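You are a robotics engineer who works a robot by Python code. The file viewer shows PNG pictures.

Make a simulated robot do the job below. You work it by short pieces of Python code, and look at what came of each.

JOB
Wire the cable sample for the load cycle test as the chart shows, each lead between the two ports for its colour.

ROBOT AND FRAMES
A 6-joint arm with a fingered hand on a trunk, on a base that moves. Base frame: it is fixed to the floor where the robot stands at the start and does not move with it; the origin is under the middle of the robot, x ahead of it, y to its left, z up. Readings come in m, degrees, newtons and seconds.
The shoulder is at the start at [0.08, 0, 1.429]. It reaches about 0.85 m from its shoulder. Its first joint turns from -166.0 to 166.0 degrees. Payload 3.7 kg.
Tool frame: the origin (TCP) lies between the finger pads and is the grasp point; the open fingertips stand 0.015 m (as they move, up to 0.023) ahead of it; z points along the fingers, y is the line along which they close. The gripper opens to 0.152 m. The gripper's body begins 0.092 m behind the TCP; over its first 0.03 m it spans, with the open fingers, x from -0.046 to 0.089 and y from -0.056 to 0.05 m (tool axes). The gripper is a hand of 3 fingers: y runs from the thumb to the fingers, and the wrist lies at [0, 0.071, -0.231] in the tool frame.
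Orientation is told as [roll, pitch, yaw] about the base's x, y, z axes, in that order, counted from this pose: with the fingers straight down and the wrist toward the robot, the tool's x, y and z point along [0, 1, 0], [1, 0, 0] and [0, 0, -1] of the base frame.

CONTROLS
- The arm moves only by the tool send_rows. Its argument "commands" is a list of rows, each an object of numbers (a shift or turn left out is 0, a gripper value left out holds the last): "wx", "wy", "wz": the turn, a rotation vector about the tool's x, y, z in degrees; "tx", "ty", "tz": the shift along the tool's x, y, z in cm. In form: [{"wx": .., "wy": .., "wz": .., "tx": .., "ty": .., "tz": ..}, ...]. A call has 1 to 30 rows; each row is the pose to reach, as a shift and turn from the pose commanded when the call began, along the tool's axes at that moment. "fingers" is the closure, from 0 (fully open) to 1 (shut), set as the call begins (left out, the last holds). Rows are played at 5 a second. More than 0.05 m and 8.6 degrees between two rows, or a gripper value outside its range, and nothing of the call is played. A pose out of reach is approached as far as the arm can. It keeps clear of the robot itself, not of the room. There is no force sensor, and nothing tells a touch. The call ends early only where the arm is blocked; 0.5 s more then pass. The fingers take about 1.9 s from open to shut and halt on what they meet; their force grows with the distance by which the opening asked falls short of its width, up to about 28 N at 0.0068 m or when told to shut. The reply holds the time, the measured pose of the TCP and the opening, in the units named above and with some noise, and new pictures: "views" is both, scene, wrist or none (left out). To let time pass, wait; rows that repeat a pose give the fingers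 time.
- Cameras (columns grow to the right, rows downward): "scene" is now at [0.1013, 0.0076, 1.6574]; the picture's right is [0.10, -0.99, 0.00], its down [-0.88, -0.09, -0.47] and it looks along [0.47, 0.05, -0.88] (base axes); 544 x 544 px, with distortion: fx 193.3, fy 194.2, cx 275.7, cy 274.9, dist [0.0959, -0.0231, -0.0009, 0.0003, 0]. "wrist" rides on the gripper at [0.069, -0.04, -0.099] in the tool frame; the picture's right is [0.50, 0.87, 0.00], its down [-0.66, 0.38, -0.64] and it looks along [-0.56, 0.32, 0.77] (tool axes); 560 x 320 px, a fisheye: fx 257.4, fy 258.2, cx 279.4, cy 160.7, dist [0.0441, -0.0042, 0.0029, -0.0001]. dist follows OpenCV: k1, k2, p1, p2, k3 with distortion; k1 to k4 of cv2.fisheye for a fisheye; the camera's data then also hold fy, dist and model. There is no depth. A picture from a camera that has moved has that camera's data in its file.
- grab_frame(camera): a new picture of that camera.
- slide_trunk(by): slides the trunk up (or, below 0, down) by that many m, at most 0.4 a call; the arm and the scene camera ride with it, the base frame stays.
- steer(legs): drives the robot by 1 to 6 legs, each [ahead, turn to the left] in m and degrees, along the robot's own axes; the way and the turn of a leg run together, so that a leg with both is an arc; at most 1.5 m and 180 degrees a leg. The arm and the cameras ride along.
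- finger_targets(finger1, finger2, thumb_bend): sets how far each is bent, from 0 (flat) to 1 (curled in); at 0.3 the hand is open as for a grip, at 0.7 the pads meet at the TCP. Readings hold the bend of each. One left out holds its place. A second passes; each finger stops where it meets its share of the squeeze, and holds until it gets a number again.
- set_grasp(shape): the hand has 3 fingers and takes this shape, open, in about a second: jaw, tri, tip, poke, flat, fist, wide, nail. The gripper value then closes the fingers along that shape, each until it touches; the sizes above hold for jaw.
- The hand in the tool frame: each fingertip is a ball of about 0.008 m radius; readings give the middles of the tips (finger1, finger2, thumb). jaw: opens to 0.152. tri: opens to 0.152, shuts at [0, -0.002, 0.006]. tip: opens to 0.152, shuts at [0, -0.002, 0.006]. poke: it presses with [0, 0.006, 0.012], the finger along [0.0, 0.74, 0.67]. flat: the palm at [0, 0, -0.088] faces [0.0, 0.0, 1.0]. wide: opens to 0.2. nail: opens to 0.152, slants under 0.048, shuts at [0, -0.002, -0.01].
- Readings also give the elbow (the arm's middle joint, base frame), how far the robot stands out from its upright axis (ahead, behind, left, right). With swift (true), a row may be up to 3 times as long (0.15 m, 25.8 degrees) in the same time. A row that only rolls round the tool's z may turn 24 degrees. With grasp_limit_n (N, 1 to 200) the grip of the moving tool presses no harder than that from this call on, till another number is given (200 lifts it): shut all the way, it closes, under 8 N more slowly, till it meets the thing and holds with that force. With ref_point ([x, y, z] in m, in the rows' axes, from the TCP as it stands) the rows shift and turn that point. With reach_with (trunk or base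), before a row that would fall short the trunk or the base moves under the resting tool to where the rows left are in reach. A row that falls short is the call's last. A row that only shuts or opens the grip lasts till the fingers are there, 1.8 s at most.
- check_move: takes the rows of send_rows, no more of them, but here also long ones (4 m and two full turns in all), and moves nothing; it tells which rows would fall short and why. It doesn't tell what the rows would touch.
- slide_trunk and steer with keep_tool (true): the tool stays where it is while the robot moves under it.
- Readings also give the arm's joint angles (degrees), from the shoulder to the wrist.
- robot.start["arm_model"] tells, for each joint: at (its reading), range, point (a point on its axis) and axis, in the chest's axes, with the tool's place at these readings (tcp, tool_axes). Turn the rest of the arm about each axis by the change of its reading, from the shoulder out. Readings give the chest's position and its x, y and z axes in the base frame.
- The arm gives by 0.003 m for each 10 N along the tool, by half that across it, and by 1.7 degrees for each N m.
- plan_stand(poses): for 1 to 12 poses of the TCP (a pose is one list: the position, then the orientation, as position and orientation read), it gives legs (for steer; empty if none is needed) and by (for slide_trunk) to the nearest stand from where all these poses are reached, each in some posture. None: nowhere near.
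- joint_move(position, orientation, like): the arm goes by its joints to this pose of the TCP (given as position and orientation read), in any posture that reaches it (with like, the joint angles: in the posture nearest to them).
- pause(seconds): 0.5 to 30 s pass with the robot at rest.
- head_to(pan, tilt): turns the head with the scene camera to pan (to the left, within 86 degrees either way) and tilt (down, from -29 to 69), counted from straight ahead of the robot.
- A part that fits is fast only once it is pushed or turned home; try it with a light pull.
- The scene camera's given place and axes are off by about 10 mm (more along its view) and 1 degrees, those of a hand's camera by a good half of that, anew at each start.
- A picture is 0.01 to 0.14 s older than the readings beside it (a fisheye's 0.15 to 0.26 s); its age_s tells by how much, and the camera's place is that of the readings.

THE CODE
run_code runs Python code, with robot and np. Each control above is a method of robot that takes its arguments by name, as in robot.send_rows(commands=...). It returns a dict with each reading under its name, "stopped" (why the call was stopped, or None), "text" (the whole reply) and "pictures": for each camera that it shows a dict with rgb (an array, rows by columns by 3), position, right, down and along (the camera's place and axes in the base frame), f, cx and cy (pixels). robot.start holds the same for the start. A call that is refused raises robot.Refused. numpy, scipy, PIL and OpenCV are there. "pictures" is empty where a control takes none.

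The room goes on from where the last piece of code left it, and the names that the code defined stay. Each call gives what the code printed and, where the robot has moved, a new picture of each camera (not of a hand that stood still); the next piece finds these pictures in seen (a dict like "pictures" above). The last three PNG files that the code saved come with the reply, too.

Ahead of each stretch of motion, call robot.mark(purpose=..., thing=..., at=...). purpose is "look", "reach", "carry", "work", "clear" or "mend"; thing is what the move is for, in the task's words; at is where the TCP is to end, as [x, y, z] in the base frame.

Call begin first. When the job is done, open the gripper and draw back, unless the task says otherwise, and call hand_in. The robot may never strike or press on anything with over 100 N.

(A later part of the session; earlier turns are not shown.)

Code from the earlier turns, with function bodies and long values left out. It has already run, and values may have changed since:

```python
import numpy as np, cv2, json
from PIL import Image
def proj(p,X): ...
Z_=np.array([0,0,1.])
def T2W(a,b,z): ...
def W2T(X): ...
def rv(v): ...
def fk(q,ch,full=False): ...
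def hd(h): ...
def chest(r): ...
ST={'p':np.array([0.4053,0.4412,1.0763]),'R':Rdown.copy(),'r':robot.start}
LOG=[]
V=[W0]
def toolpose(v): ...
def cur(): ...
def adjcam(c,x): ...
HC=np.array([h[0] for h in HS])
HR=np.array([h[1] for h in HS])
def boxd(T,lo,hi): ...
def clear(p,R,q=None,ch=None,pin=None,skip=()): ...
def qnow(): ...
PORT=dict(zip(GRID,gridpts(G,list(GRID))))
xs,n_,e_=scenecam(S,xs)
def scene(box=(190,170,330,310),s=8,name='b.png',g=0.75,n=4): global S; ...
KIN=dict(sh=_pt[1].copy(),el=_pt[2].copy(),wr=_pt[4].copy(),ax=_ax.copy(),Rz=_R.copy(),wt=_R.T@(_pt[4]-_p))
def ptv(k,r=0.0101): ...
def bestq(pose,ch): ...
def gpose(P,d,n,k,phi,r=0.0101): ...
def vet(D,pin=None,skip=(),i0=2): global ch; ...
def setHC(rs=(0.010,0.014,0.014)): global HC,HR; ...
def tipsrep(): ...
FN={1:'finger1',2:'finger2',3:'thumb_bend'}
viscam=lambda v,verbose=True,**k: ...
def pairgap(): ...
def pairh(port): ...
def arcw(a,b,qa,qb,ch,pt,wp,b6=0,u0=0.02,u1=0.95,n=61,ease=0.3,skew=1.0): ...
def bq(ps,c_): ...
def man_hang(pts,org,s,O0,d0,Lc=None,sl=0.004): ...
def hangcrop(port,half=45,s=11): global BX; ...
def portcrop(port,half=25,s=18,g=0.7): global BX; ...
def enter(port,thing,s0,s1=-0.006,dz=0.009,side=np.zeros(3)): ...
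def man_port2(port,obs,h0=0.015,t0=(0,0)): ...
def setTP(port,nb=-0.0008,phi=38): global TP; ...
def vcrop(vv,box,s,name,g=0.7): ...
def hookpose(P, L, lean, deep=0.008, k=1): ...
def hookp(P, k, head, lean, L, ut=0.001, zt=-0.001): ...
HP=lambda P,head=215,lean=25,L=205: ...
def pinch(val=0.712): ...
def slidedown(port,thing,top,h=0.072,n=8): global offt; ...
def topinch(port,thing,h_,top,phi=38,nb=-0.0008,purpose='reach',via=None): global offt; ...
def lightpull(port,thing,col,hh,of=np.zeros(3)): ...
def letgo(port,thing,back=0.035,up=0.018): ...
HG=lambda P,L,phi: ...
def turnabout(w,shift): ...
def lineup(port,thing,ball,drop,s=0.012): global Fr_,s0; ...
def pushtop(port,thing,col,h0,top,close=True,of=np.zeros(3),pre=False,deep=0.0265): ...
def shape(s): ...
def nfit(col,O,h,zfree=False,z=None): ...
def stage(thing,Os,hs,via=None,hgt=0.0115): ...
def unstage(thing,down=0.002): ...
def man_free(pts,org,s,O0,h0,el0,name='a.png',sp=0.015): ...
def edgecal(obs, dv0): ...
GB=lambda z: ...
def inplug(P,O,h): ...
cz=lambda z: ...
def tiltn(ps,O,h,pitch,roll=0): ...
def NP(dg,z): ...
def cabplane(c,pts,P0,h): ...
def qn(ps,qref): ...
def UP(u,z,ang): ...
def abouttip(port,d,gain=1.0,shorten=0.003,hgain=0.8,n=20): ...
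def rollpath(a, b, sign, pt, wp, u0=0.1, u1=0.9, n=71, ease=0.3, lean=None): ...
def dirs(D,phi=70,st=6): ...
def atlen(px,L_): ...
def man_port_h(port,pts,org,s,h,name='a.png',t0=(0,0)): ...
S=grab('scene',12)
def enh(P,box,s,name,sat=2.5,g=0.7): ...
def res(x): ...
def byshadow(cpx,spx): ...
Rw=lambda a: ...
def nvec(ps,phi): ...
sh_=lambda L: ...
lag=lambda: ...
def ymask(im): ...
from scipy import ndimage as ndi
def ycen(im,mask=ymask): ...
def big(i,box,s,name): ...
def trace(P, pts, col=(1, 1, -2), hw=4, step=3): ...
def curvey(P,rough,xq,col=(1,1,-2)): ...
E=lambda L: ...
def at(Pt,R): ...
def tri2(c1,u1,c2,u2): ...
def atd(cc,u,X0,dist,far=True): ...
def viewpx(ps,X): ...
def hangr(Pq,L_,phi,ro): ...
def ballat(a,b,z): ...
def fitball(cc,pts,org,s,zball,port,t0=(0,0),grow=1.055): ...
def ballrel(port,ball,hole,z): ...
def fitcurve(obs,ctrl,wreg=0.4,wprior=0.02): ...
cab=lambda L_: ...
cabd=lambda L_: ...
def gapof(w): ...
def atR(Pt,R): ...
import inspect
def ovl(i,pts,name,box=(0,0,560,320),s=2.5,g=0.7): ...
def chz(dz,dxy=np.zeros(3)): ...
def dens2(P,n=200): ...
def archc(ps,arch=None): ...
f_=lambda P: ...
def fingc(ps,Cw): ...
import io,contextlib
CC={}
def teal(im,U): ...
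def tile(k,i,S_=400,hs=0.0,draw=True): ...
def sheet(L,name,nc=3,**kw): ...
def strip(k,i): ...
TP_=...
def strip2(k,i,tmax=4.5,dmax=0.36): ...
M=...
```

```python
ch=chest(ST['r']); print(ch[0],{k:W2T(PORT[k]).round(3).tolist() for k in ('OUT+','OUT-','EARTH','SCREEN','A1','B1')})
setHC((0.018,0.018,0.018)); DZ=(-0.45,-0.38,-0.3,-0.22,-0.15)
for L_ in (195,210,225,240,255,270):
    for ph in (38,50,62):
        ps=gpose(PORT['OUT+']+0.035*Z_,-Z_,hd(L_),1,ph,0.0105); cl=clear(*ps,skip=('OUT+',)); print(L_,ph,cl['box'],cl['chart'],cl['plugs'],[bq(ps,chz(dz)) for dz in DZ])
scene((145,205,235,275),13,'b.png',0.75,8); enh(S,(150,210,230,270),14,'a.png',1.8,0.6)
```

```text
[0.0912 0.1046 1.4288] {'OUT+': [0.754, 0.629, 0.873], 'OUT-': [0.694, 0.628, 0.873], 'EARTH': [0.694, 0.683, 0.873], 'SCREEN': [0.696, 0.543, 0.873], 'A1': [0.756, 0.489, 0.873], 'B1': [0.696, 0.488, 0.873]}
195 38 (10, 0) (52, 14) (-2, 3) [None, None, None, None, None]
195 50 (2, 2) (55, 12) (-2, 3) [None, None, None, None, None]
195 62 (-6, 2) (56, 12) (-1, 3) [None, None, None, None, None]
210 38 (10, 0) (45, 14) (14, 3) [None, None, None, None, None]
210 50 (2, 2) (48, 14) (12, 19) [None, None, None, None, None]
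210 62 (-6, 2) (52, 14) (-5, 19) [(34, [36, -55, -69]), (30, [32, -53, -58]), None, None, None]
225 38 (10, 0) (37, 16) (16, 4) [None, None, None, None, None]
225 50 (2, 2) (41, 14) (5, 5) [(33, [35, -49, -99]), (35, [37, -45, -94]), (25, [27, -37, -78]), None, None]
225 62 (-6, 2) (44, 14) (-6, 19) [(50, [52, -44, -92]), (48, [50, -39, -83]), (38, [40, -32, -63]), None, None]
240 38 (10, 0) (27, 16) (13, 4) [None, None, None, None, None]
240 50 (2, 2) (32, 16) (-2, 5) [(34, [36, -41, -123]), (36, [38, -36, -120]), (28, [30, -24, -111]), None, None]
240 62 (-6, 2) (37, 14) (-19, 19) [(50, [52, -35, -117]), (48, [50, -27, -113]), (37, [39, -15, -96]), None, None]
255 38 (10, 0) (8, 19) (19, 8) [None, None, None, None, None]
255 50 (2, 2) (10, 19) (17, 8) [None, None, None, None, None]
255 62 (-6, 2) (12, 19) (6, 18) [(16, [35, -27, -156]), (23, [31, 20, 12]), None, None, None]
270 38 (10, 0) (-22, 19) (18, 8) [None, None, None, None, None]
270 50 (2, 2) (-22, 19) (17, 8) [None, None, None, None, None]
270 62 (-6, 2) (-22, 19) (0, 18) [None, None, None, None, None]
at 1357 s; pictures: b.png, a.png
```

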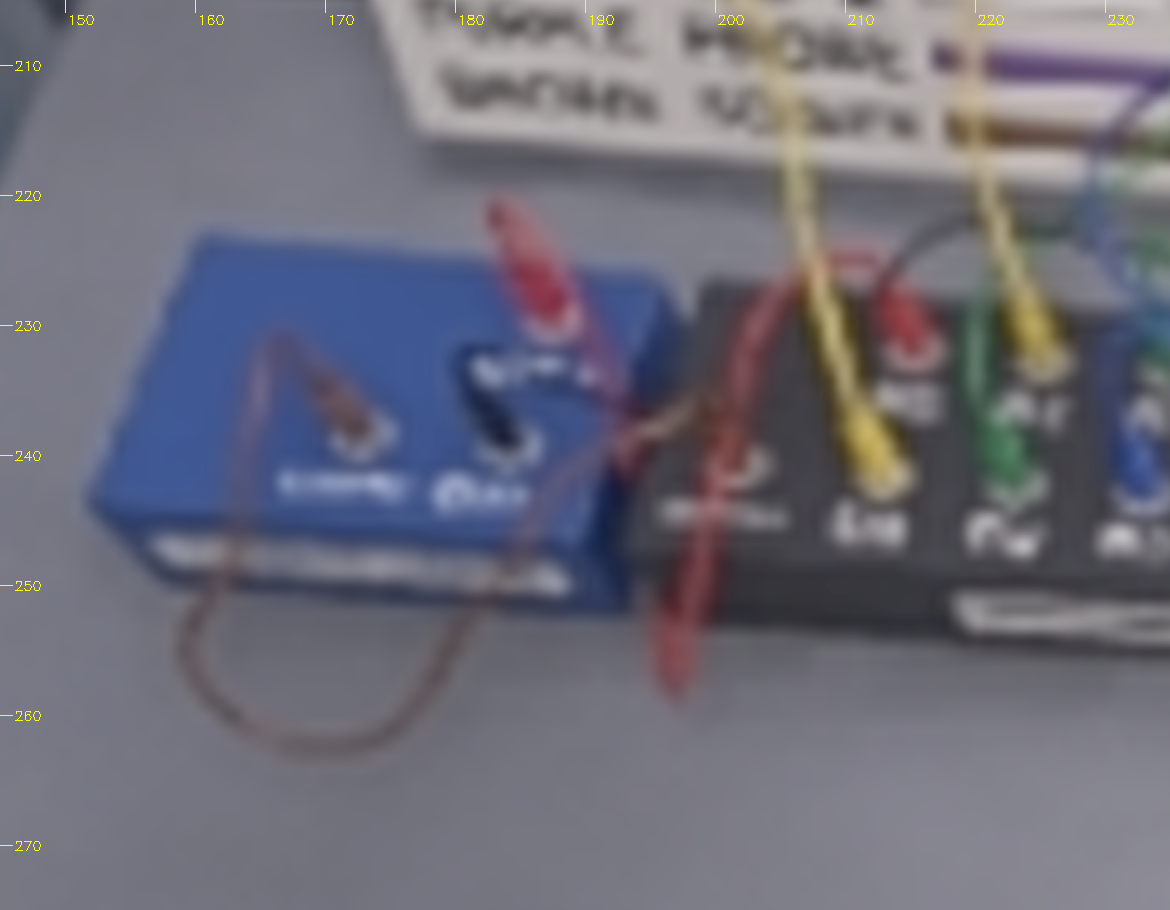

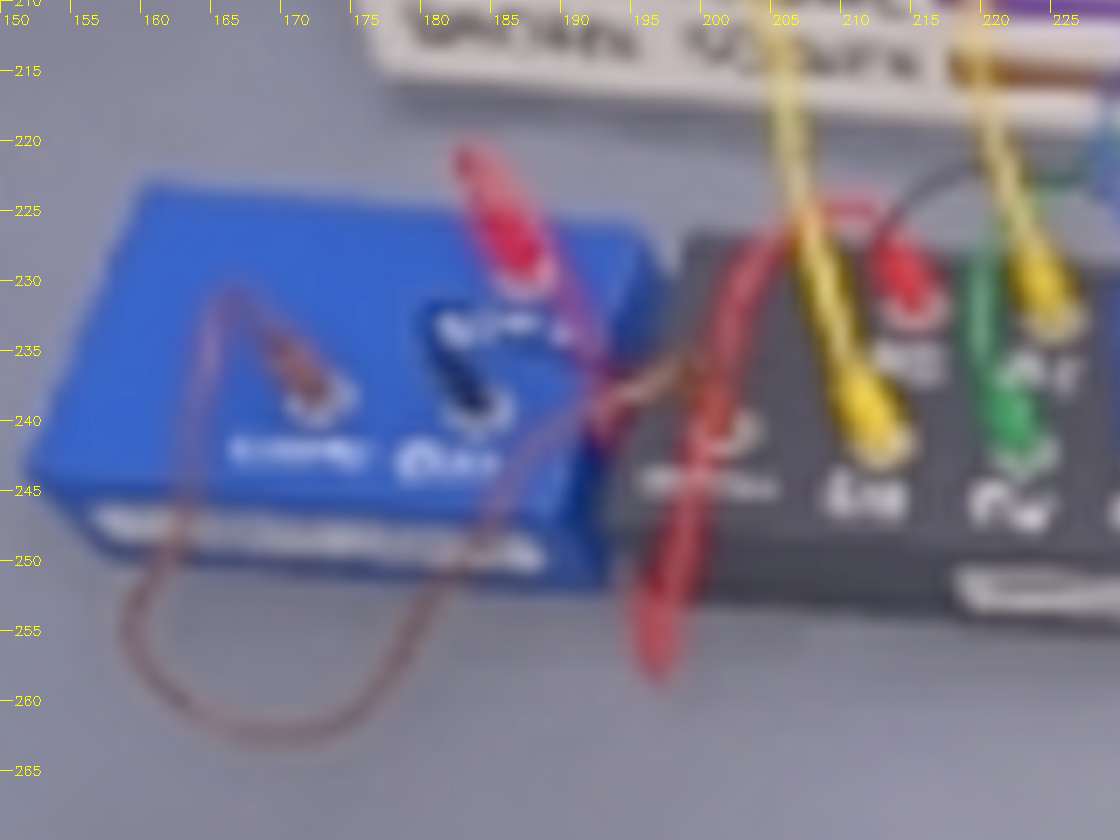

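```python
for i in (33,34,35,36,37):
    with contextlib.redirect_stdout(io.StringIO()):
        cc,dd,oo=viscam(V[i]); CC[i]=(cc,oo)
    print(i,oo)
sheet([('OUT+',33),('OUT+',34),('OUT+',35),('OUT+',36),('OUT+',37),('OUT+',63)],'a.png')
print(W2T(CC[459][0]['position']).round(3),W2T(CC[478][0]['position']).round(3))
big(478,(220,100,460,290),5,'b.png')
u=proj(CC[459][0],PORT['OUT+'])[0].astype(int); print(u); big(459,(u[0]-80,u[1]-70,u[0]+130,u[1]+110),5,'c.png')
```

```text
33 {'OUT-': 36, 'OUT+': 19}
34 {'OUT-': 36, 'OUT+': 16}
35 {'OUT-': 23, 'OUT+': 13}
36 {'OUT-': 31, 'OUT+': 15}
37 {'OUT-': 36, 'EARTH': 36, 'OUT+': 26}
[0.689 0.349 1.032] [0.619 0.39  1.006]
[183 196]
at 1357 s; pictures: a.png, b.png, c.png
```

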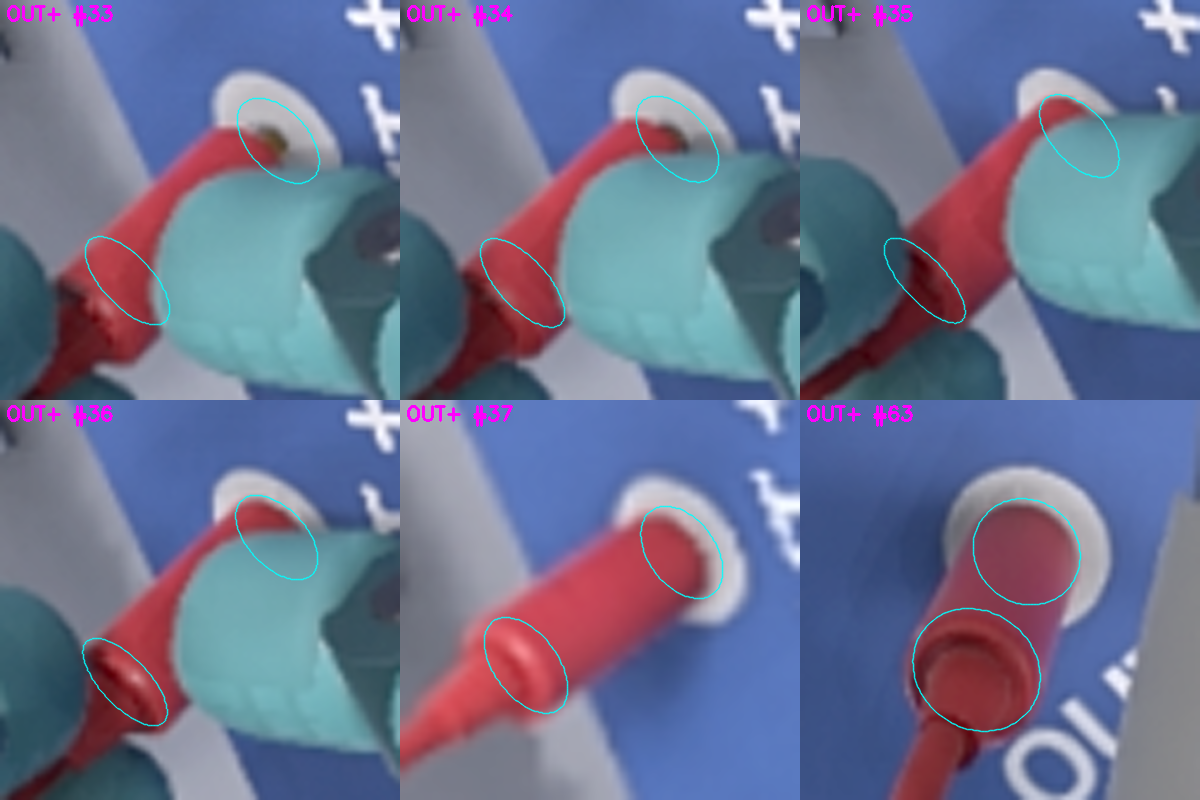

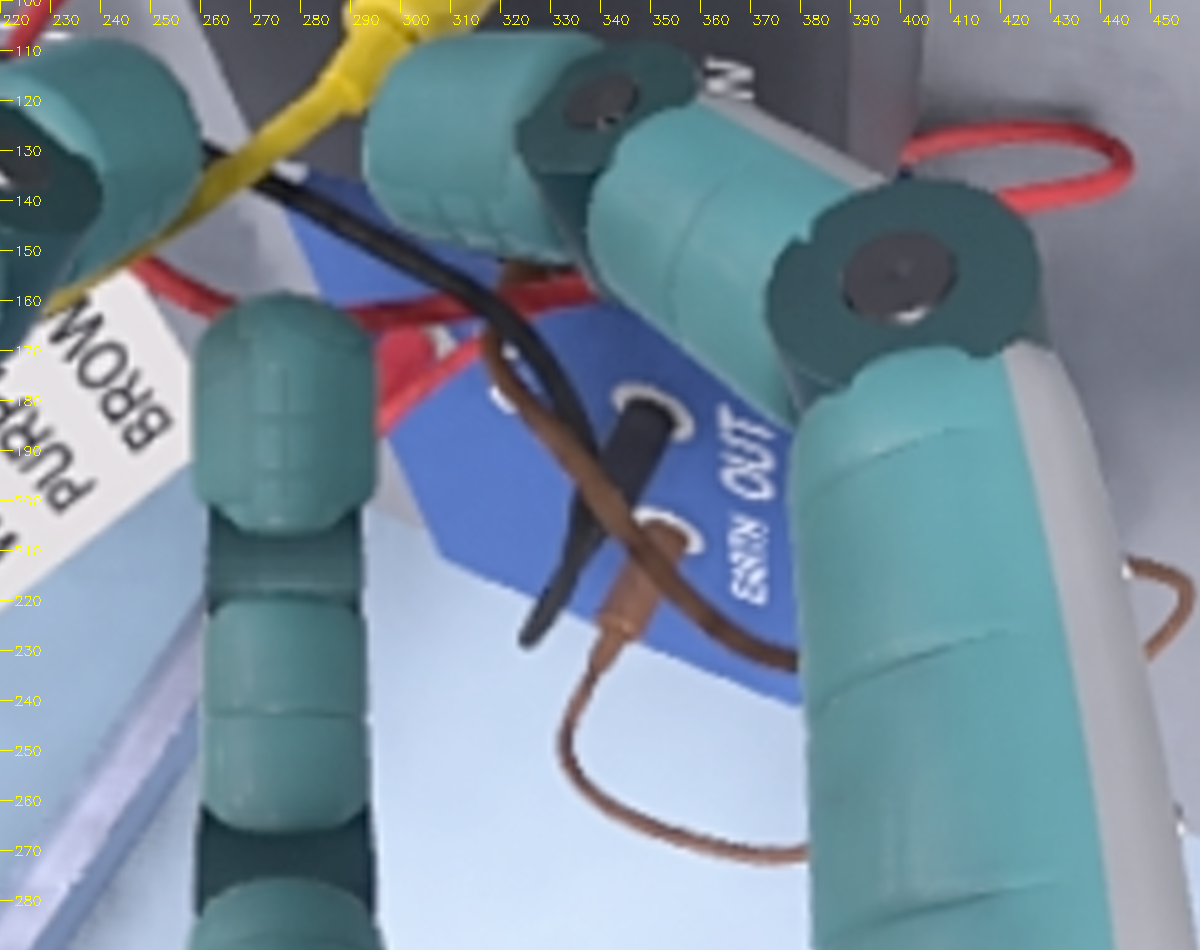

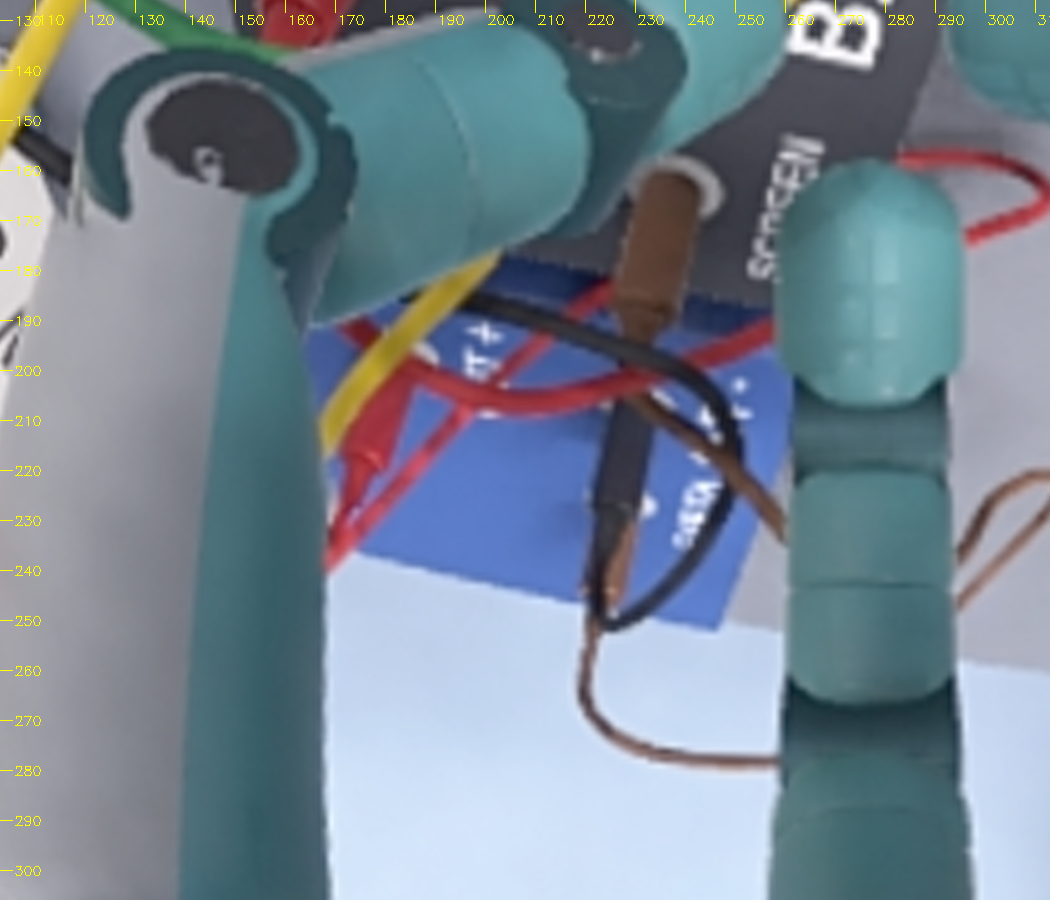

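```python
print(HC[18:].round(3),HR[18:])
for j,i in enumerate((475,483,485)):
    cc=CC[i][0]; u=proj(cc,T2W(0.70,0.58,0.91))[0].astype(int); bx=(max(0,u[0]-110),max(0,u[1]-90),min(560,u[0]+130),min(320,u[1]+100)); print(i,bx,W2T(cc['position']).round(3)); big(i,bx,5,'abc'[j]+'.png')
```

```text
[[ 0.     0.    -0.115]
 [ 0.074 -0.04  -0.104]
 [ 0.     0.02  -0.17 ]
 [ 0.     0.071 -0.231]] [0.052 0.022 0.048 0.06 ]
475 (np.int64(273), np.int64(38), np.int64(513), np.int64(228)) [0.593 0.384 1.071]
483 (np.int64(190), np.int64(133), np.int64(430), 320) [0.619 0.391 0.96 ]
485 (np.int64(171), np.int64(89), np.int64(411), np.int64(279)) [0.574 0.38  0.998]
at 1357 s; pictures: a.png, b.png, c.png
```

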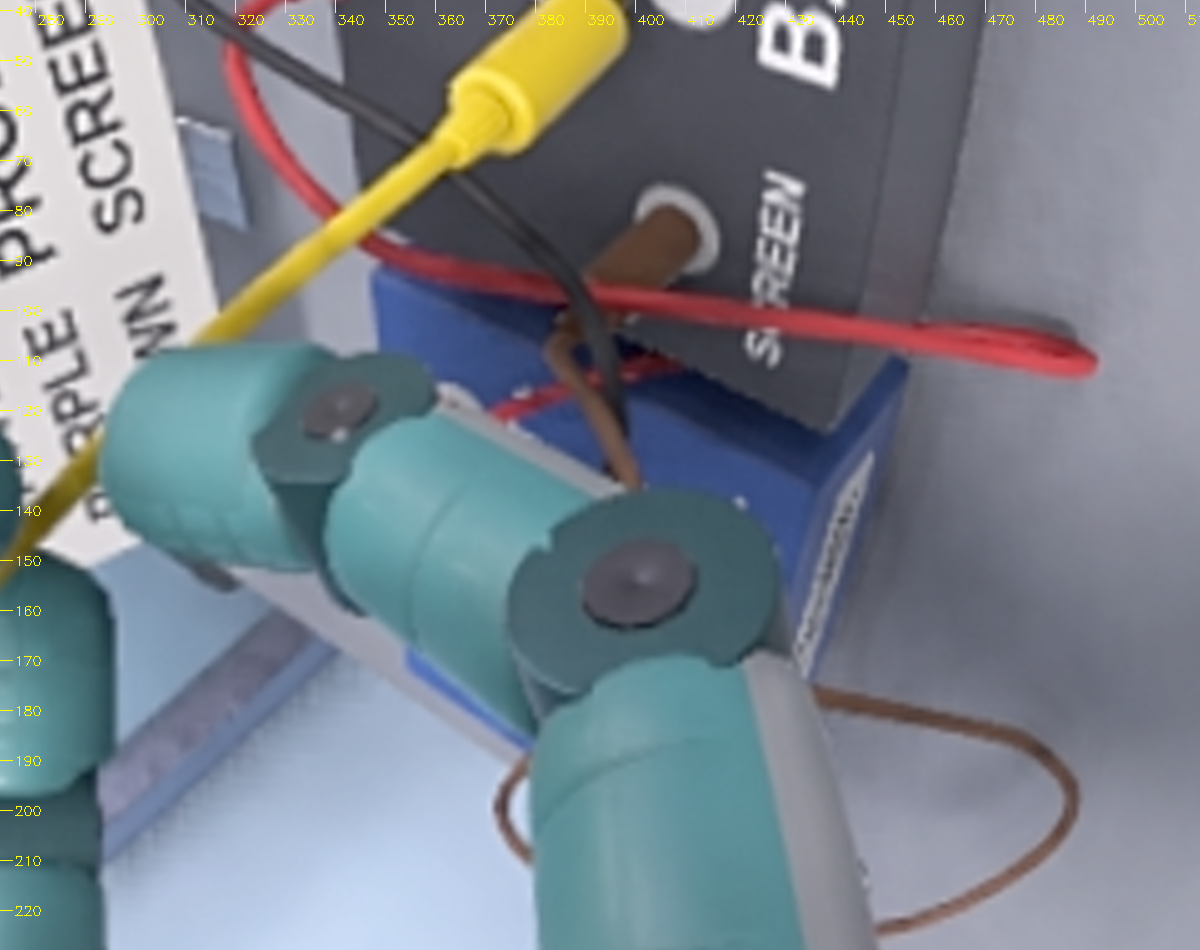

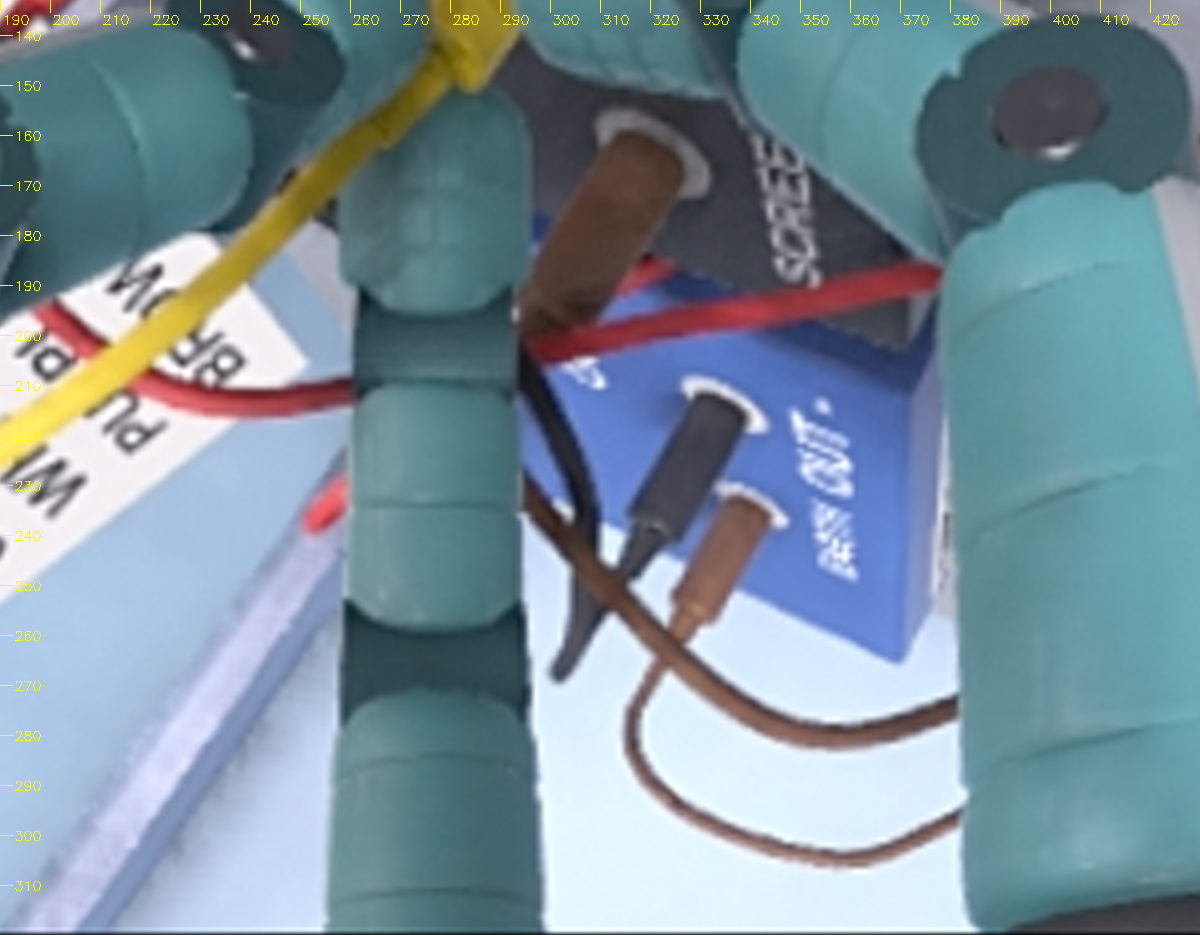

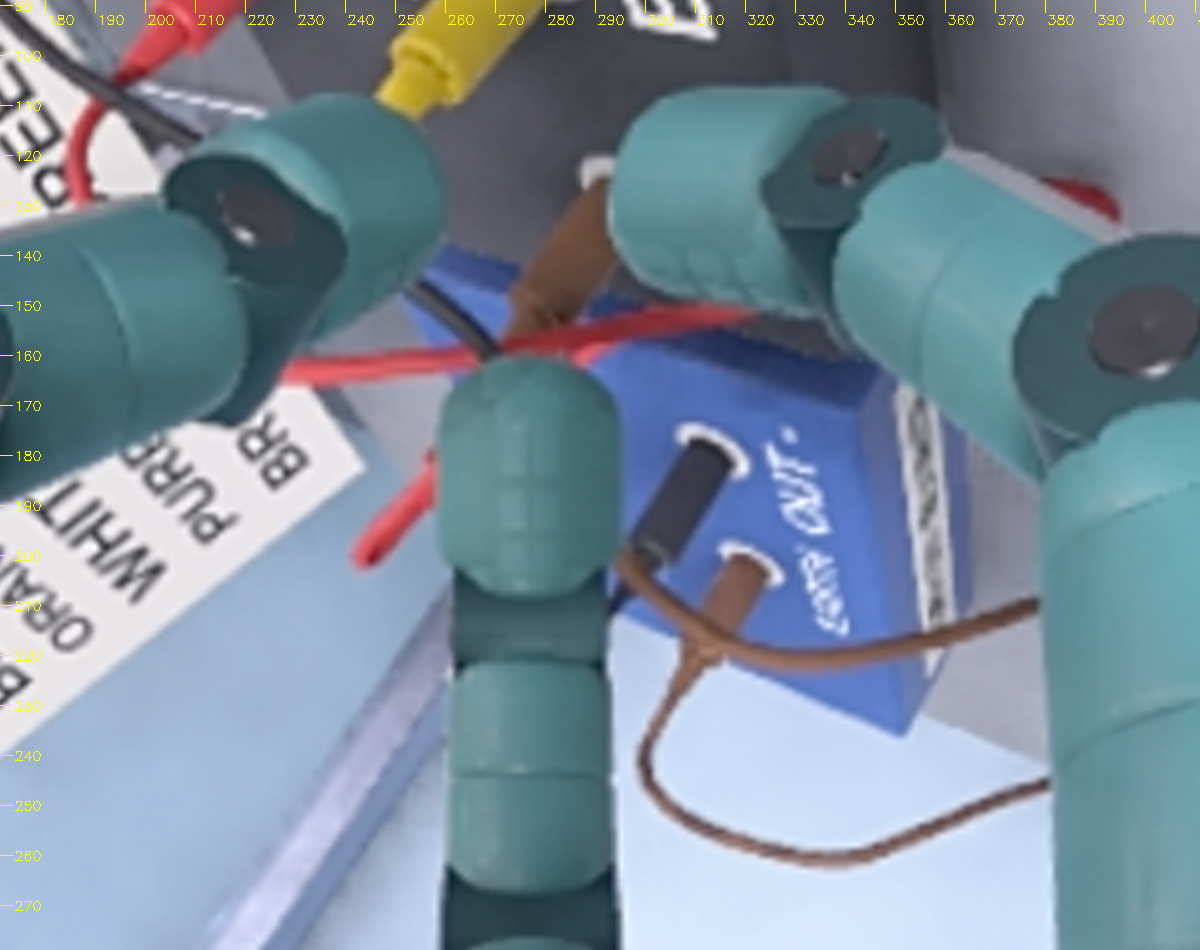

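```python
Sc=adjcam(S,xs); C_=lambda i:CC[i][0]
red=fitcurve([(C_(459),[(169,240),(183,222),(199,204),(215,190),(224,184),(173,225)]),(C_(485),[(244,200),(256,188),(287,161),(296,158)]),(C_(475),[(372,121),(390,115),(408,110)]),(C_(483),[(254,237),(316,189),(322,186)]),(C_(478),[(297,185),(315,170)]),(Sc,[(183,221),(187,225),(190.5,231),(193,237)],1.5)],
  [(0.754,0.6285,0.905),(0.754,0.628,0.92),(0.752,0.624,0.935),(0.745,0.615,0.93),(0.735,0.603,0.905),(0.722,0.59,0.878),(0.708,0.582,0.855)],wreg=0.1,wprior=0.05)
blk=fitcurve([(C_(459),[(223,240),(224,251),(238,242),(249,222),(246,205),(232,197),(205,188),(188,185)]),(C_(478),[(326,229),(333,205),(336,185),(326,168),(310,156),(280,140),(262,130)]),(C_(483),[(301,268),(307,240),(303,222),(295,206)]),(C_(475),[(396,120),(392,102),(380,87),(355,66),(330,52)]),(C_(485),[(255,147),(270,160),(188,105),(208,116)]),(Sc,[(180.5,232),(212,226)],1.5)],
  [(0.694,0.628,0.905),(0.694,0.627,0.92),(0.692,0.618,0.936),(0.68,0.595,0.93),(0.675,0.565,0.92),(0.685,0.53,0.92),(0.715,0.50,0.92),(0.745,0.475,0.92),(0.775,0.455,0.92)],wreg=0.1,wprior=0.04)
brn=fitcurve([(C_(459),[(230,205),(245,218),(259,233)]),(C_(478),[(318,170),(335,192),(355,217),(378,232)]),(C_(483),[(295,231),(320,260),(345,279),(380,275)]),(C_(485),[(296,202),(312,216),(335,221),(378,210)]),(Sc,[(199,236),(193,238.5),(187,243),(183,250),(178,259)],1.5)],
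  [(0.696,0.543,0.905),(0.694,0.546,0.92),(0.68,0.56,0.935),(0.655,0.585,0.935),(0.625,0.605,0.915),(0.59,0.625,0.88),(0.56,0.645,0.85)],wreg=0.1,wprior=0.04)
for nm,x in (('red',red),('blk',blk),('brn',brn)): print(nm,((x[::10]-W2T(PORT['OUT+']))*1000).round().astype(int).tolist())
ear=np.array([(0.694,0.683,0.90),(0.694,0.685,0.93),(0.68,0.69,0.955),(0.65,0.69,0.95),(0.62,0.69,0.92),(0.59,0.69,0.88)])
red2=np.array([(0.756,0.489,0.91),(0.755,0.495,0.935),(0.73,0.515,0.955),(0.69,0.525,0.945),(0.64,0.53,0.915),(0.60,0.535,0.885)])
yel=np.array([(0.696,0.488,0.91),(0.70,0.487,0.96),(0.71,0.485,1.02),(0.735,0.47,1.08),(0.76,0.44,1.06),(0.757,0.434,0.97),(0.756,0.434,0.91)])
TW=lambda P:np.array([T2W(*x) for x in P]); OBS={'red':TW(red[25:]),'blk':TW(blk),'brn':TW(brn),'ear':dens2(TW(ear),60),'red2':dens2(TW(red2),60),'yel':dens2(TW(yel),80)}
im=cv2.resize((255*(S['rgb'][185:275,145:245]/255.)**0.7).astype(np.uint8),None,fx=11,fy=11,interpolation=cv2.INTER_CUBIC)
for k,P in OBS.items():
    for u in proj(Sc,P[::4]): cv2.circle(im,tuple(int(z) for z in (u-(145,185)+0.5)*11),2,(0,255,255),-1)
Image.fromarray(im).save('a.png')
```

```text
rms 0.57
rms 1.44
rms 0.64
red [[0, -2, 31], [2, 1, 49], [2, -3, 63], [-2, -9, 64], [-9, -16, 52], [-15, -21, 42], [-20, -26, 33], [-24, -29, 26], [-29, -31, 18], [-34, -32, 11], [-39, -33, 3], [-46, -35, -6]]
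blk [[-61, -19, 40], [-60, -2, 64], [-67, -19, 60], [-75, -47, 62], [-80, -76, 57], [-74, -89, 48], [-62, -94, 42], [-53, -114, 51], [-48, -134, 63], [-41, -127, 62], [-30, -104, 49], [-11, -100, 39]]
brn [[-55, -82, 32], [-62, -87, 48], [-75, -84, 55], [-90, -72, 60], [-106, -58, 62], [-119, -47, 55], [-129, -39, 43], [-138, -31, 30], [-146, -22, 18], [-155, -12, 7], [-165, -3, -4], [-179, 7, -16]]
at 1357 s; pictures: a.png
```

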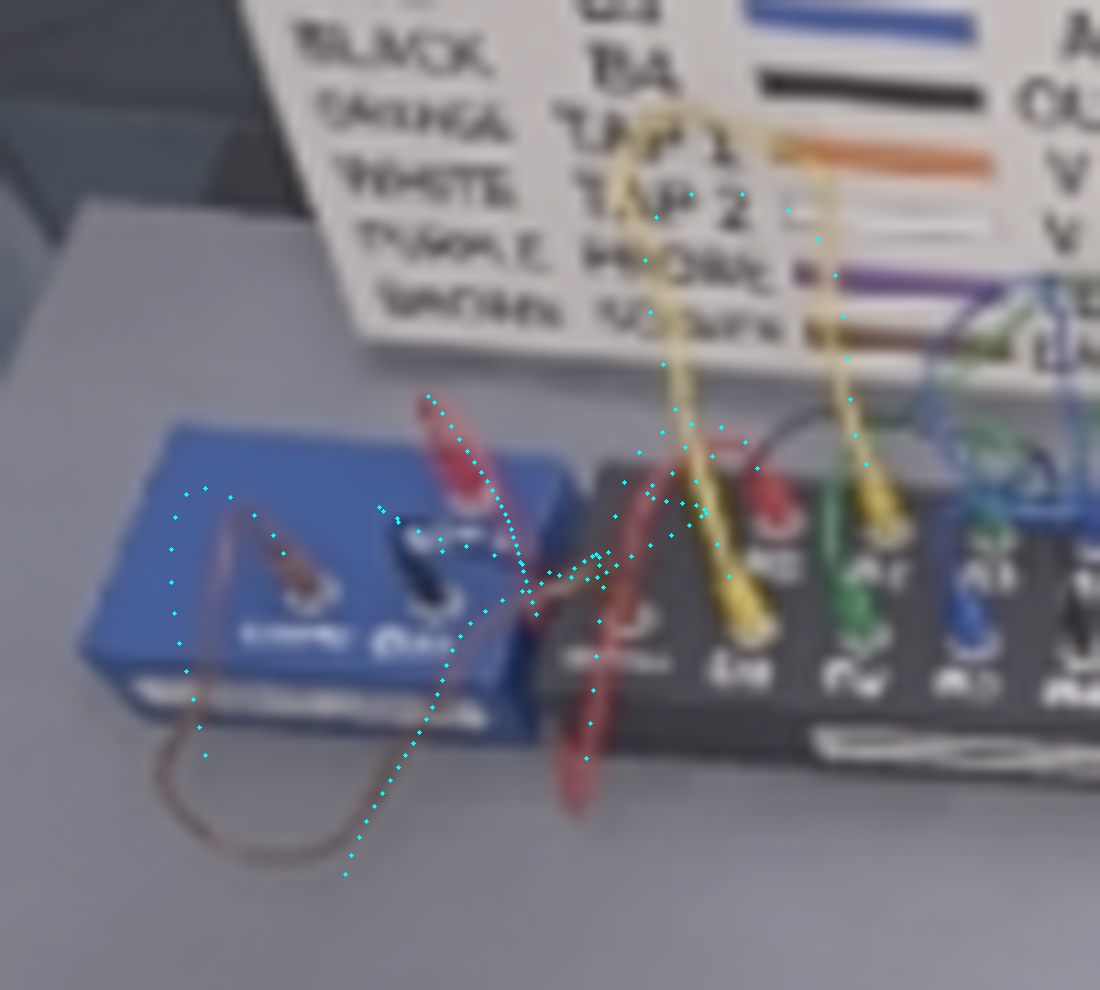

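```python
OBS['yel']=dens2(TW([(0.696,0.488,0.91),(0.70,0.487,0.96),(0.71,0.483,1.03),(0.735,0.465,1.105),(0.76,0.425,1.09),(0.757,0.432,0.98),(0.756,0.434,0.91)]),80)
OBS['ear']=dens2(TW([(0.694,0.683,0.90),(0.694,0.683,0.925),(0.68,0.68,0.942),(0.65,0.678,0.935),(0.62,0.68,0.91),(0.59,0.685,0.875)]),60)
OBS['blk']=np.vstack([TW(blk[8:75]),dens2(TW([blk[75],(0.73,0.487,0.925),(0.77,0.465,0.93)]),20)])
ALL=np.vstack(list(OBS.values())); LAB=sum([[k]*len(x) for k,x in OBS.items()],[])
def cabc(ps):
    C=ps[0]+HC@ps[1].T; dd=np.linalg.norm(C[:,None]-ALL[None],axis=2)-HR[:,None]-0.002; return {k:int(round(dd[:,[l==k for l in LAB]].min()*1000)) for k in OBS}
def chat(a,b,yaw,z):
    Rz=rv(np.radians(yaw)*Z_); base=ch[0]-ch[1]@np.array([0,0,0.]); return (T2W(a,b,z),Rz@ch[1])
print(W2T(ch[0]), KIN['sh'])
rows=[]
for k in (1,2,3):
  rs=[0.011]*3; rs[k-1]=0.019; setHC(tuple(rs))
  for ph in (15,25,38,48):
    for L_ in range(120,300,10):
        ps=gpose(PORT['OUT+']+0.035*Z_,-Z_,hd(L_),k,ph,0.0105); cl=clear(*ps,skip=('OUT+',)); cb=cabc(ps); rigid=min(cl['chart'][0]-10,cl['plugs'][0],cl['box'][0]+4)
        if rigid<4: continue
        here=max((bestq(ps,chat(0.0325,0.136,yw,z))[1],yw,z) for yw in (0,35) for z in (1.0,1.1,1.2))
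        left=max((bestq(ps,chat(0.0325,0.45,0,z))[1],z) for z in (1.1,1.2,1.3,1.4))
        rows.append((min(cb.values()),k,ph,L_,rigid,cb,round(here[0]),here[1:],round(left[0]),left[1]))
print('from here'); 
for r_ in sorted([r_ for r_ in rows if r_[6]>10],key=lambda x:-x[0])[:12]: print(r_)
print('from the left')
for r_ in sorted([r_ for r_ in rows if r_[8]>10],key=lambda x:-x[0])[:14]: print(r_)
```

```text
[0.0314 0.1352 1.4288] [ 0.08   -0.0002  0.0001]
from here
(-1, 2, 38, 200, 4, {'red': 3, 'blk': -1, 'brn': 21, 'ear': 33, 'red2': 42, 'yel': 52}, 23, (35, 1.1), 53, 1.3)
(-1, 2, 48, 210, 6, {'red': -1, 'blk': -1, 'brn': 2, 'ear': 29, 'red2': 18, 'yel': 40}, 42, (35, 1.0), 49, 1.3)
(-3, 1, 38, 240, 12, {'red': -3, 'blk': 13, 'brn': 11, 'ear': 42, 'red2': 2, 'yel': 8}, 20, (35, 1.1), 30, 1.4)
(-6, 1, 48, 210, 6, {'red': -1, 'blk': -1, 'brn': 2, 'ear': 29, 'red2': -6, 'yel': -2}, 31, (35, 1.0), 71, 1.3)
(-8, 2, 48, 220, 6, {'red': -8, 'blk': -1, 'brn': 3, 'ear': 32, 'red2': 5, 'yel': 15}, 28, (35, 1.0), 39, 1.3)
(-9, 1, 38, 230, 13, {'red': -9, 'blk': 8, 'brn': 10, 'ear': 37, 'red2': -5, 'yel': 15}, 24, (35, 1.1), 26, 1.1)
(-9, 1, 48, 220, 6, {'red': -8, 'blk': -6, 'brn': 3, 'ear': 32, 'red2': 1, 'yel': -9}, 43, (35, 1.0), 49, 1.3)
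(-26, 1, 48, 250, 6, {'red': 5, 'blk': 8, 'brn': 13, 'ear': 49, 'red2': -17, 'yel': -26}, 24, (35, 1.0), 17, 1.3)
from the left
(3, 2, 48, 120, 6, {'red': 3, 'blk': 6, 'brn': 70, 'ear': 7, 'red2': 91, 'yel': 124}, -99, (35, 1.2), 12, 1.1)
(1, 2, 38, 120, 8, {'red': 1, 'blk': 12, 'brn': 68, 'ear': 9, 'red2': 85, 'yel': 121}, -99, (35, 1.2), 24, 1.2)
(-1, 1, 15, 210, 13, {'red': 2, 'blk': -1, 'brn': 36, 'ear': 42, 'red2': 27, 'yel': 22}, -99, (35, 1.2), 47, 1.3)
(-1, 1, 38, 200, 4, {'red': 3, 'blk': -1, 'brn': 21, 'ear': 33, 'red2': 2, 'yel': 21}, -99, (35, 1.2), 61, 1.3)
(-1, 2, 25, 120, 13, {'red': -1, 'blk': 20, 'brn': 66, 'ear': 11, 'red2': 77, 'yel': 111}, -99, (35, 1.2), 16, 1.2)
(-1, 2, 38, 200, 4, {'red': 3, 'blk': -1, 'brn': 21, 'ear': 33, 'red2': 42, 'yel': 52}, 23, (35, 1.1), 53, 1.3)
(-1, 2, 48, 210, 6, {'red': -1, 'blk': -1, 'brn': 2, 'ear': 29, 'red2': 18, 'yel': 40}, 42, (35, 1.0), 49, 1.3)
(-1, 3, 38, 200, 4, {'red': 3, 'blk': -1, 'brn': 21, 'ear': 20, 'red2': 42, 'yel': 65}, -99, (35, 1.2), 17, 1.3)
(-1, 3, 48, 210, 6, {'red': -1, 'blk': -1, 'brn': 2, 'ear': 29, 'red2': 18, 'yel': 46}, -99, (35, 1.2), 20, 1.3)
(-2, 1, 25, 210, 13, {'red': 1, 'blk': -2, 'brn': 30, 'ear': 38, 'red2': 12, 'yel': 11}, -99, (35, 1.2), 54, 1.3)
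(-2, 2, 25, 210, 13, {'red': 1, 'blk': -2, 'brn': 30, 'ear': 38, 'red2': 48, 'yel': 6}, -99, (35, 1.2), 41, 1.3)
(-3, 1, 15, 220, 19, {'red': -3, 'blk': 8, 'brn': 33, 'ear': 38, 'red2': 28, 'yel': 28}, -99, (35, 1.2), 38, 1.3)
(-3, 1, 38, 240, 12, {'red': -3, 'blk': 13, 'brn': 11, 'ear': 42, 'red2': 2, 'yel': 8}, 20, (35, 1.1), 30, 1.4)
(-3, 2, 15, 120, 12, {'red': -3, 'blk': 25, 'brn': 64, 'ear': 16, 'red2': 70, 'yel': 99}, -99, (35, 1.2), 13, 1.2)
at 1357 s; pictures: none, as the robot has not moved
```

```python
print(ST['r']['text'])
cp=np.array([W2T(np.array(l['chest position'])) for l in LOG if 'chest position' in l]); tt=np.array([l['time'] for l in LOG if 'chest position' in l])
last=None
for t,x in zip(tt,cp):
    if last is None or np.linalg.norm(x-last)>0.03: print(round(t),x.round(3),end=' | '); last=x
print()
setHC((0.011,0.019,0.011))
for ph in (38,42,45,48):
    for L_ in (200,204,208,212):
        ps=gpose(PORT['OUT+']+0.036*Z_,-Z_,hd(L_),2,ph,0.0105); cl=clear(*ps,skip=('OUT+',)); print(ph,L_,cl['box'][0],cl['chart'],cl['plugs'],cabc(ps),[bq(ps,chat(0.0314,0.1352,0,z)) for z in (1.05,1.12,1.2)],bq(ps,chat(0.0314,0.1352,35,1.15)))
```

```text
time: 1357.2
position: [0.589, -0.2325, 0.9545]
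orientation: [-34.1, 17.9, 101.8]
grip_width: 0.0205
shape: jaw
bend: [0.65, 0.64, 0.65]
fingertips: [[0.0168, 0.0088, 0.0062], [-0.0164, 0.009, 0.0056], [-0.0008, -0.0196, 0.0058]]
joint angles: [7.6, 7.5, 0.0, 94.2, -21.0, -38.1, -121.7]
elbow: [0.2272, 0.0235, 1.0962]
joints allow a turn about the tool's z of: [320.0, -20.0]
trunk travel left (down, up): [-0.79, 0.05]
robot x, y, heading: [0.0927, 0.1052, -28.5]
stands out: [0.628, 0.268, 0.304, 0.304]
chest position: [0.0912, 0.1046, 1.4288]
chest axes: [[0.8781, -0.4785, -0.0002], [0.4785, 0.8781, 0.0], [0.0002, -0.0001, 1.0]]
head pan, tilt: [5.9, 61.8]
2 [ 0.   -0.    1.43] | 40 [0.011 0.418 1.245] | 198 [0.011 0.42  1.151] | 224 [0.012 0.419 1.258] | 314 [0.011 0.419 1.339] | 441 [0.015 0.291 1.325] | 472 [0.015 0.291 1.265] | 535 [0.016 0.292 1.465] | 566 [0.014 0.291 1.415] | 668 [0.014 0.291 1.469] | 719 [0.031 0.136 1.47 ] | 729 [0.032 0.137 1.3  ] | 957 [0.032 0.135 1.381] | 1021 [0.032 0.135 1.458] | 1060 [0.032 0.135 1.34 ] | 1216 [0.031 0.136 1.289] | 1280 [0.032 0.135 1.43 ] | 
38 200 10 (54, 2) (4, 9) {'red': 2, 'blk': -1, 'brn': 21, 'ear': 34, 'red2': 42, 'yel': 52} [None, None, None] None
38 204 10 (53, 2) (8, 9) {'red': 3, 'blk': -4, 'brn': 18, 'ear': 33, 'red2': 38, 'yel': 42} [None, None, None] None
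38 208 10 (51, 2) (12, 9) {'red': 2, 'blk': -8, 'brn': 16, 'ear': 33, 'red2': 33, 'yel': 31} [None, None, None] None
38 212 10 (49, 2) (15, 8) {'red': 0, 'blk': -10, 'brn': 15, 'ear': 33, 'red2': 29, 'yel': 21} [None, None, None] None
42 200 8 (55, 2) (3, 9) {'red': 2, 'blk': 0, 'brn': 18, 'ear': 31, 'red2': 38, 'yel': 59} [None, None, None] (28, [30, -37, 101])
42 204 8 (54, 2) (8, 9) {'red': 3, 'blk': -4, 'brn': 17, 'ear': 31, 'red2': 33, 'yel': 49} [None, None, None] (25, [27, -40, 93])
42 208 8 (52, 2) (12, 9) {'red': 1, 'blk': -8, 'brn': 14, 'ear': 31, 'red2': 28, 'yel': 38} [None, None, None] (19, [21, -41, 84])
42 212 8 (50, 2) (16, 8) {'red': -2, 'blk': -11, 'brn': 12, 'ear': 31, 'red2': 24, 'yel': 29} [None, None, None] None
45 200 6 (56, 2) (3, 9) {'red': 2, 'blk': 2, 'brn': 12, 'ear': 30, 'red2': 35, 'yel': 63} [(26, [28, -39, 111]), (18, [20, -29, 100]), None] (34, [36, -37, 101])
45 204 6 (55, 2) (7, 9) {'red': 3, 'blk': -1, 'brn': 11, 'ear': 29, 'red2': 30, 'yel': 53} [(25, [27, -41, 104]), (15, [17, -32, 90]), None] (33, [35, -40, 93])
45 208 6 (53, 2) (12, 9) {'red': 1, 'blk': -4, 'brn': 10, 'ear': 30, 'red2': 25, 'yel': 43} [(22, [24, -43, 96]), None, None] (29, [31, -42, 86])
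45 212 6 (51, 2) (16, 9) {'red': -2, 'blk': -6, 'brn': 9, 'ear': 30, 'red2': 20, 'yel': 34} [None, None, None] (23, [25, -45, 77])
48 200 3 (57, 2) (3, 9) {'red': 1, 'blk': 3, 'brn': 6, 'ear': 28, 'red2': 32, 'yel': 63} [(34, [36, -39, 111]), (28, [30, -30, 102]), None] (39, [41, -35, 99])
48 204 3 (55, 2) (7, 9) {'red': 2, 'blk': 1, 'brn': 4, 'ear': 28, 'red2': 26, 'yel': 54} [(34, [36, -42, 104]), (28, [30, -34, 94]), None] (37, [39, -39, 92])
48 208 3 (54, 2) (11, 9) {'red': 1, 'blk': 0, 'brn': 3, 'ear': 29, 'red2': 21, 'yel': 45} [(32, [34, -44, 98]), (25, [27, -37, 86]), None] (35, [37, -42, 85])
48 212 3 (52, 2) (15, 9) {'red': -2, 'blk': -2, 'brn': 3, 'ear': 30, 'red2': 16, 'yel': 35} [(28, [30, -46, 90]), (18, [20, -39, 75]), None] (30, [32, -45, 77])
at 1357 s; pictures: none, as the robot has not moved
```

```python
for z in (1.05,1.09,1.12,1.14):
  for ph,L_ in ((46,205),(48,206),(50,207)):
    c2=chat(0.0314,0.1352,0,z); ps=gpose(PORT['OUT+']+0.036*Z_,-Z_,hd(L_),2,ph,0.0105); q,m=bestq(ps,c2)
    if q is None: print(z,ph,None); continue
    _,_,pt,ax=fk(q,c2,True); print(z,ph,q.round(),round(m),'elbow',W2T(pt[2]).round(3),'wrist',W2T(pt[4]).round(3),clear(*ps,q,c2,skip=('OUT+',)),[bq((ps[0]+dz*Z_,ps[1]),c2) for dz in (-0.008,0.05,0.09)])
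# lowest elbow so far, for comparison
el=np.array([W2T(np.array(l['elbow'])) for l in LOG if 'elbow' in l]); j=np.argsort(el[:,2])[:3]; print(el[j].round(3))
j=[i for i in np.argsort(el[:,2]) if el[i,0]>0.3][:3]; print(el[j].round(3))
```

```text
1.05 46 [-37.  76.   0.  30.  36. -42. 103.] 28 elbow [0.386 0.334 1.004] wrist [0.597 0.488 1.046] {'table': (58, 8), 'box': (5, 8), 'chart': (54, 2), 'plugs': (8, 9)} [(28, [30, -41, 102]), (26, [28, -45, 105]), (15, [17, -43, 103])]
1.05 48 [-36.  74.   0.  35.  38. -43. 101.] 33 elbow [0.385 0.331 0.988] wrist [0.595 0.483 1.039] {'table': (57, 8), 'box': (3, 8), 'chart': (54, 2), 'plugs': (9, 9)} [(33, [35, -42, 100]), (32, [34, -46, 104]), (27, [29, -47, 105])]
1.05 50 [-36.  71.   0.  39.  39. -43.  99.] 37 elbow [0.384 0.328 0.975] wrist [0.594 0.478 1.032] {'table': (55, 8), 'box': (2, 8), 'chart': (55, 2), 'plugs': (10, 9)} [(36, [38, -42, 98]), (36, [38, -47, 103]), (33, [35, -48, 104])]
1.09 46 [-37.  74.   0.  28.  40. -38.  98.] 26 elbow [0.384 0.333 1.027] wrist [0.597 0.488 1.046] {'table': (58, 8), 'box': (5, 8), 'chart': (54, 2), 'plugs': (8, 9)} [(25, [27, -37, 96]), (28, [30, -43, 103]), (26, [28, -45, 105])]
1.09 48 [-36.  71.   0.  33.  41. -39.  96.] 31 elbow [0.382 0.329 1.011] wrist [0.595 0.483 1.039] {'table': (57, 8), 'box': (3, 8), 'chart': (54, 2), 'plugs': (9, 9)} [(30, [32, -38, 95]), (33, [35, -44, 102]), (32, [34, -46, 104])]
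1.09 50 [-36.  69.   0.  36.  43. -39.  94.] 34 elbow [0.381 0.326 0.999] wrist [0.594 0.478 1.032] {'table': (55, 8), 'box': (2, 8), 'chart': (55, 2), 'plugs': (10, 9)} [(33, [35, -38, 92]), (37, [39, -44, 100]), (36, [38, -47, 103])]
1.12 46 [-37.  73.   0.  23.  46. -34.  91.] 21 elbow [0.384 0.332 1.055] wrist [0.597 0.488 1.046] {'table': (58, 8), 'box': (5, 8), 'chart': (54, 2), 'plugs': (8, 9)} [(18, [20, -32, 88]), (28, [30, -40, 100]), (28, [30, -43, 104])]
1.12 48 [-36.  70.   0.  29.  46. -35.  90.] 27 elbow [0.381 0.329 1.035] wrist [0.595 0.483 1.039] {'table': (57, 8), 'box': (3, 8), 'chart': (54, 2), 'plugs': (9, 9)} [(25, [27, -34, 88]), (32, [34, -41, 99]), (33, [35, -44, 103])]
1.12 50 [-36.  68.   0.  32.  48. -36.  88.] 30 elbow [0.379 0.325 1.022] wrist [0.594 0.478 1.032] {'table': (55, 8), 'box': (2, 8), 'chart': (55, 2), 'plugs': (10, 9)} [(29, [31, -35, 86]), (36, [38, -41, 97]), (37, [39, -45, 101])]
1.14 46 None
1.14 48 [-36.  70.   0.  23.  52. -32.  83.] 21 elbow [0.382 0.329 1.058] wrist [0.595 0.483 1.039] {'table': (57, 8), 'box': (3, 8), 'chart': (54, 2), 'plugs': (9, 9)} [(17, [19, -30, 79]), (31, [33, -39, 96]), (33, [35, -43, 101])]
1.14 50 [-36.  68.   0.  28.  53. -33.  82.] 26 elbow [0.379 0.325 1.042] wrist [0.594 0.478 1.032] {'table': (55, 8), 'box': (2, 8), 'chart': (55, 2), 'plugs': (10, 9)} [(23, [25, -32, 78]), (34, [36, -39, 94]), (37, [39, -43, 99])]
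[[0.143 0.437 0.903]
 [0.143 0.437 0.903]
 [0.11  0.42  0.904]]
[[0.387 0.361 0.988]
 [0.303 0.322 0.995]
 [0.388 0.35  1.   ]]
at 1357 s; pictures: none, as the robot has not moved
```

```python
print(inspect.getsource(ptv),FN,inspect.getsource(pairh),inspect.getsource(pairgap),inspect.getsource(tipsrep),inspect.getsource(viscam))
LL2=205; PH2=46; setHC((0.019,0.019,0.019)); ch=chest(ST['r']); qa=qnow()
G2=lambda X:gpose(X,-Z_,hd(LL2),2,PH2,0.0105)
Pint=G2(T2W(0.675,0.595,1.03))
for z in (1.43,1.3,1.2,1.09):
    c2=chat(0.0314,0.1352,0,z); q,m=bestq(Pint,c2); _,_,pt,ax=fk(q,c2,True); print(z,q.round(),round(m),'elbow',W2T(pt[2]).round(3),clear(*Pint,q,c2),cabc(Pint))
qb,m=bestq(Pint,ch)
def wallc(D):
    o=[]
    for p,R in D:
        T=W2T(p+HC@R.T); o.append((boxd(T,(0.675,0.04,0),(0.9,0.52,1.12))-HR).min())
    return (np.array(o)*1000).round().astype(int)
for b6 in (0,-10):
    D=arcw(cur(),Pint,qa,qb,ch,np.zeros(3),[(0.555,0.11,0.99),(0.525,0.28,1.03),(0.575,0.48,1.045)],b6=b6,u0=0.03); vet(D); print(wallc(D[::4]))
```

```text
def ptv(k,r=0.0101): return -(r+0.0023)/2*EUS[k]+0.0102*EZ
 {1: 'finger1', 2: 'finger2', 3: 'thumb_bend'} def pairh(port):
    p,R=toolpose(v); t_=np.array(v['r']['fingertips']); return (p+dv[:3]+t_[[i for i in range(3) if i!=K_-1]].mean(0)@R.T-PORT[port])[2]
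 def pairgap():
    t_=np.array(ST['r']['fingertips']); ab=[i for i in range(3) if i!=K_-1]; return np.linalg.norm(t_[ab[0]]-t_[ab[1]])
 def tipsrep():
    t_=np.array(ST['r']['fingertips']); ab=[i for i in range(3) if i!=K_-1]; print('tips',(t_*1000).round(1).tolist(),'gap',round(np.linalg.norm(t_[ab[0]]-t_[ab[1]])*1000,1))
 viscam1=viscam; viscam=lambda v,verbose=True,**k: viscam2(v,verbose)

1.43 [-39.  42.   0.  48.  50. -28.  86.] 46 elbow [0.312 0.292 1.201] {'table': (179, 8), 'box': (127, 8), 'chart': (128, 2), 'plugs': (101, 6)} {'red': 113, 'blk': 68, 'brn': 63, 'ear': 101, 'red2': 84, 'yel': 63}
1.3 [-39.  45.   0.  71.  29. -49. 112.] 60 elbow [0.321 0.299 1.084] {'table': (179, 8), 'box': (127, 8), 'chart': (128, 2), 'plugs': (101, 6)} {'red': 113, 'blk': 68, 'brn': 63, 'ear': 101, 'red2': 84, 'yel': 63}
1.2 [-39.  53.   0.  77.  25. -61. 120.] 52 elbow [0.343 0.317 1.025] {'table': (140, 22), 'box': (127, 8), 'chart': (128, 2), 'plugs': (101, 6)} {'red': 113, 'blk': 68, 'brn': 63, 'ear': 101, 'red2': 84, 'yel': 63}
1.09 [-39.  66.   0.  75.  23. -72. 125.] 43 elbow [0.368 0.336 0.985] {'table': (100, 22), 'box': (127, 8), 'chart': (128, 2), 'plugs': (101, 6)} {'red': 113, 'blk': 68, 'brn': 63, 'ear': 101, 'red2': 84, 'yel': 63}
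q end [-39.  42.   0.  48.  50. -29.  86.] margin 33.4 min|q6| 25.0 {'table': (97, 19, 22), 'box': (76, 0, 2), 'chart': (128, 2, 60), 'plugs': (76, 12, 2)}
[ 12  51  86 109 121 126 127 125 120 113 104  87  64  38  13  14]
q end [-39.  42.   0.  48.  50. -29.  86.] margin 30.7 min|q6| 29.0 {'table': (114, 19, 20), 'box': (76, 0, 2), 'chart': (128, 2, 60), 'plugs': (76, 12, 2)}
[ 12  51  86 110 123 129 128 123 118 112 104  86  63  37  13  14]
at 1357 s; pictures: none, as the robot has not moved
```

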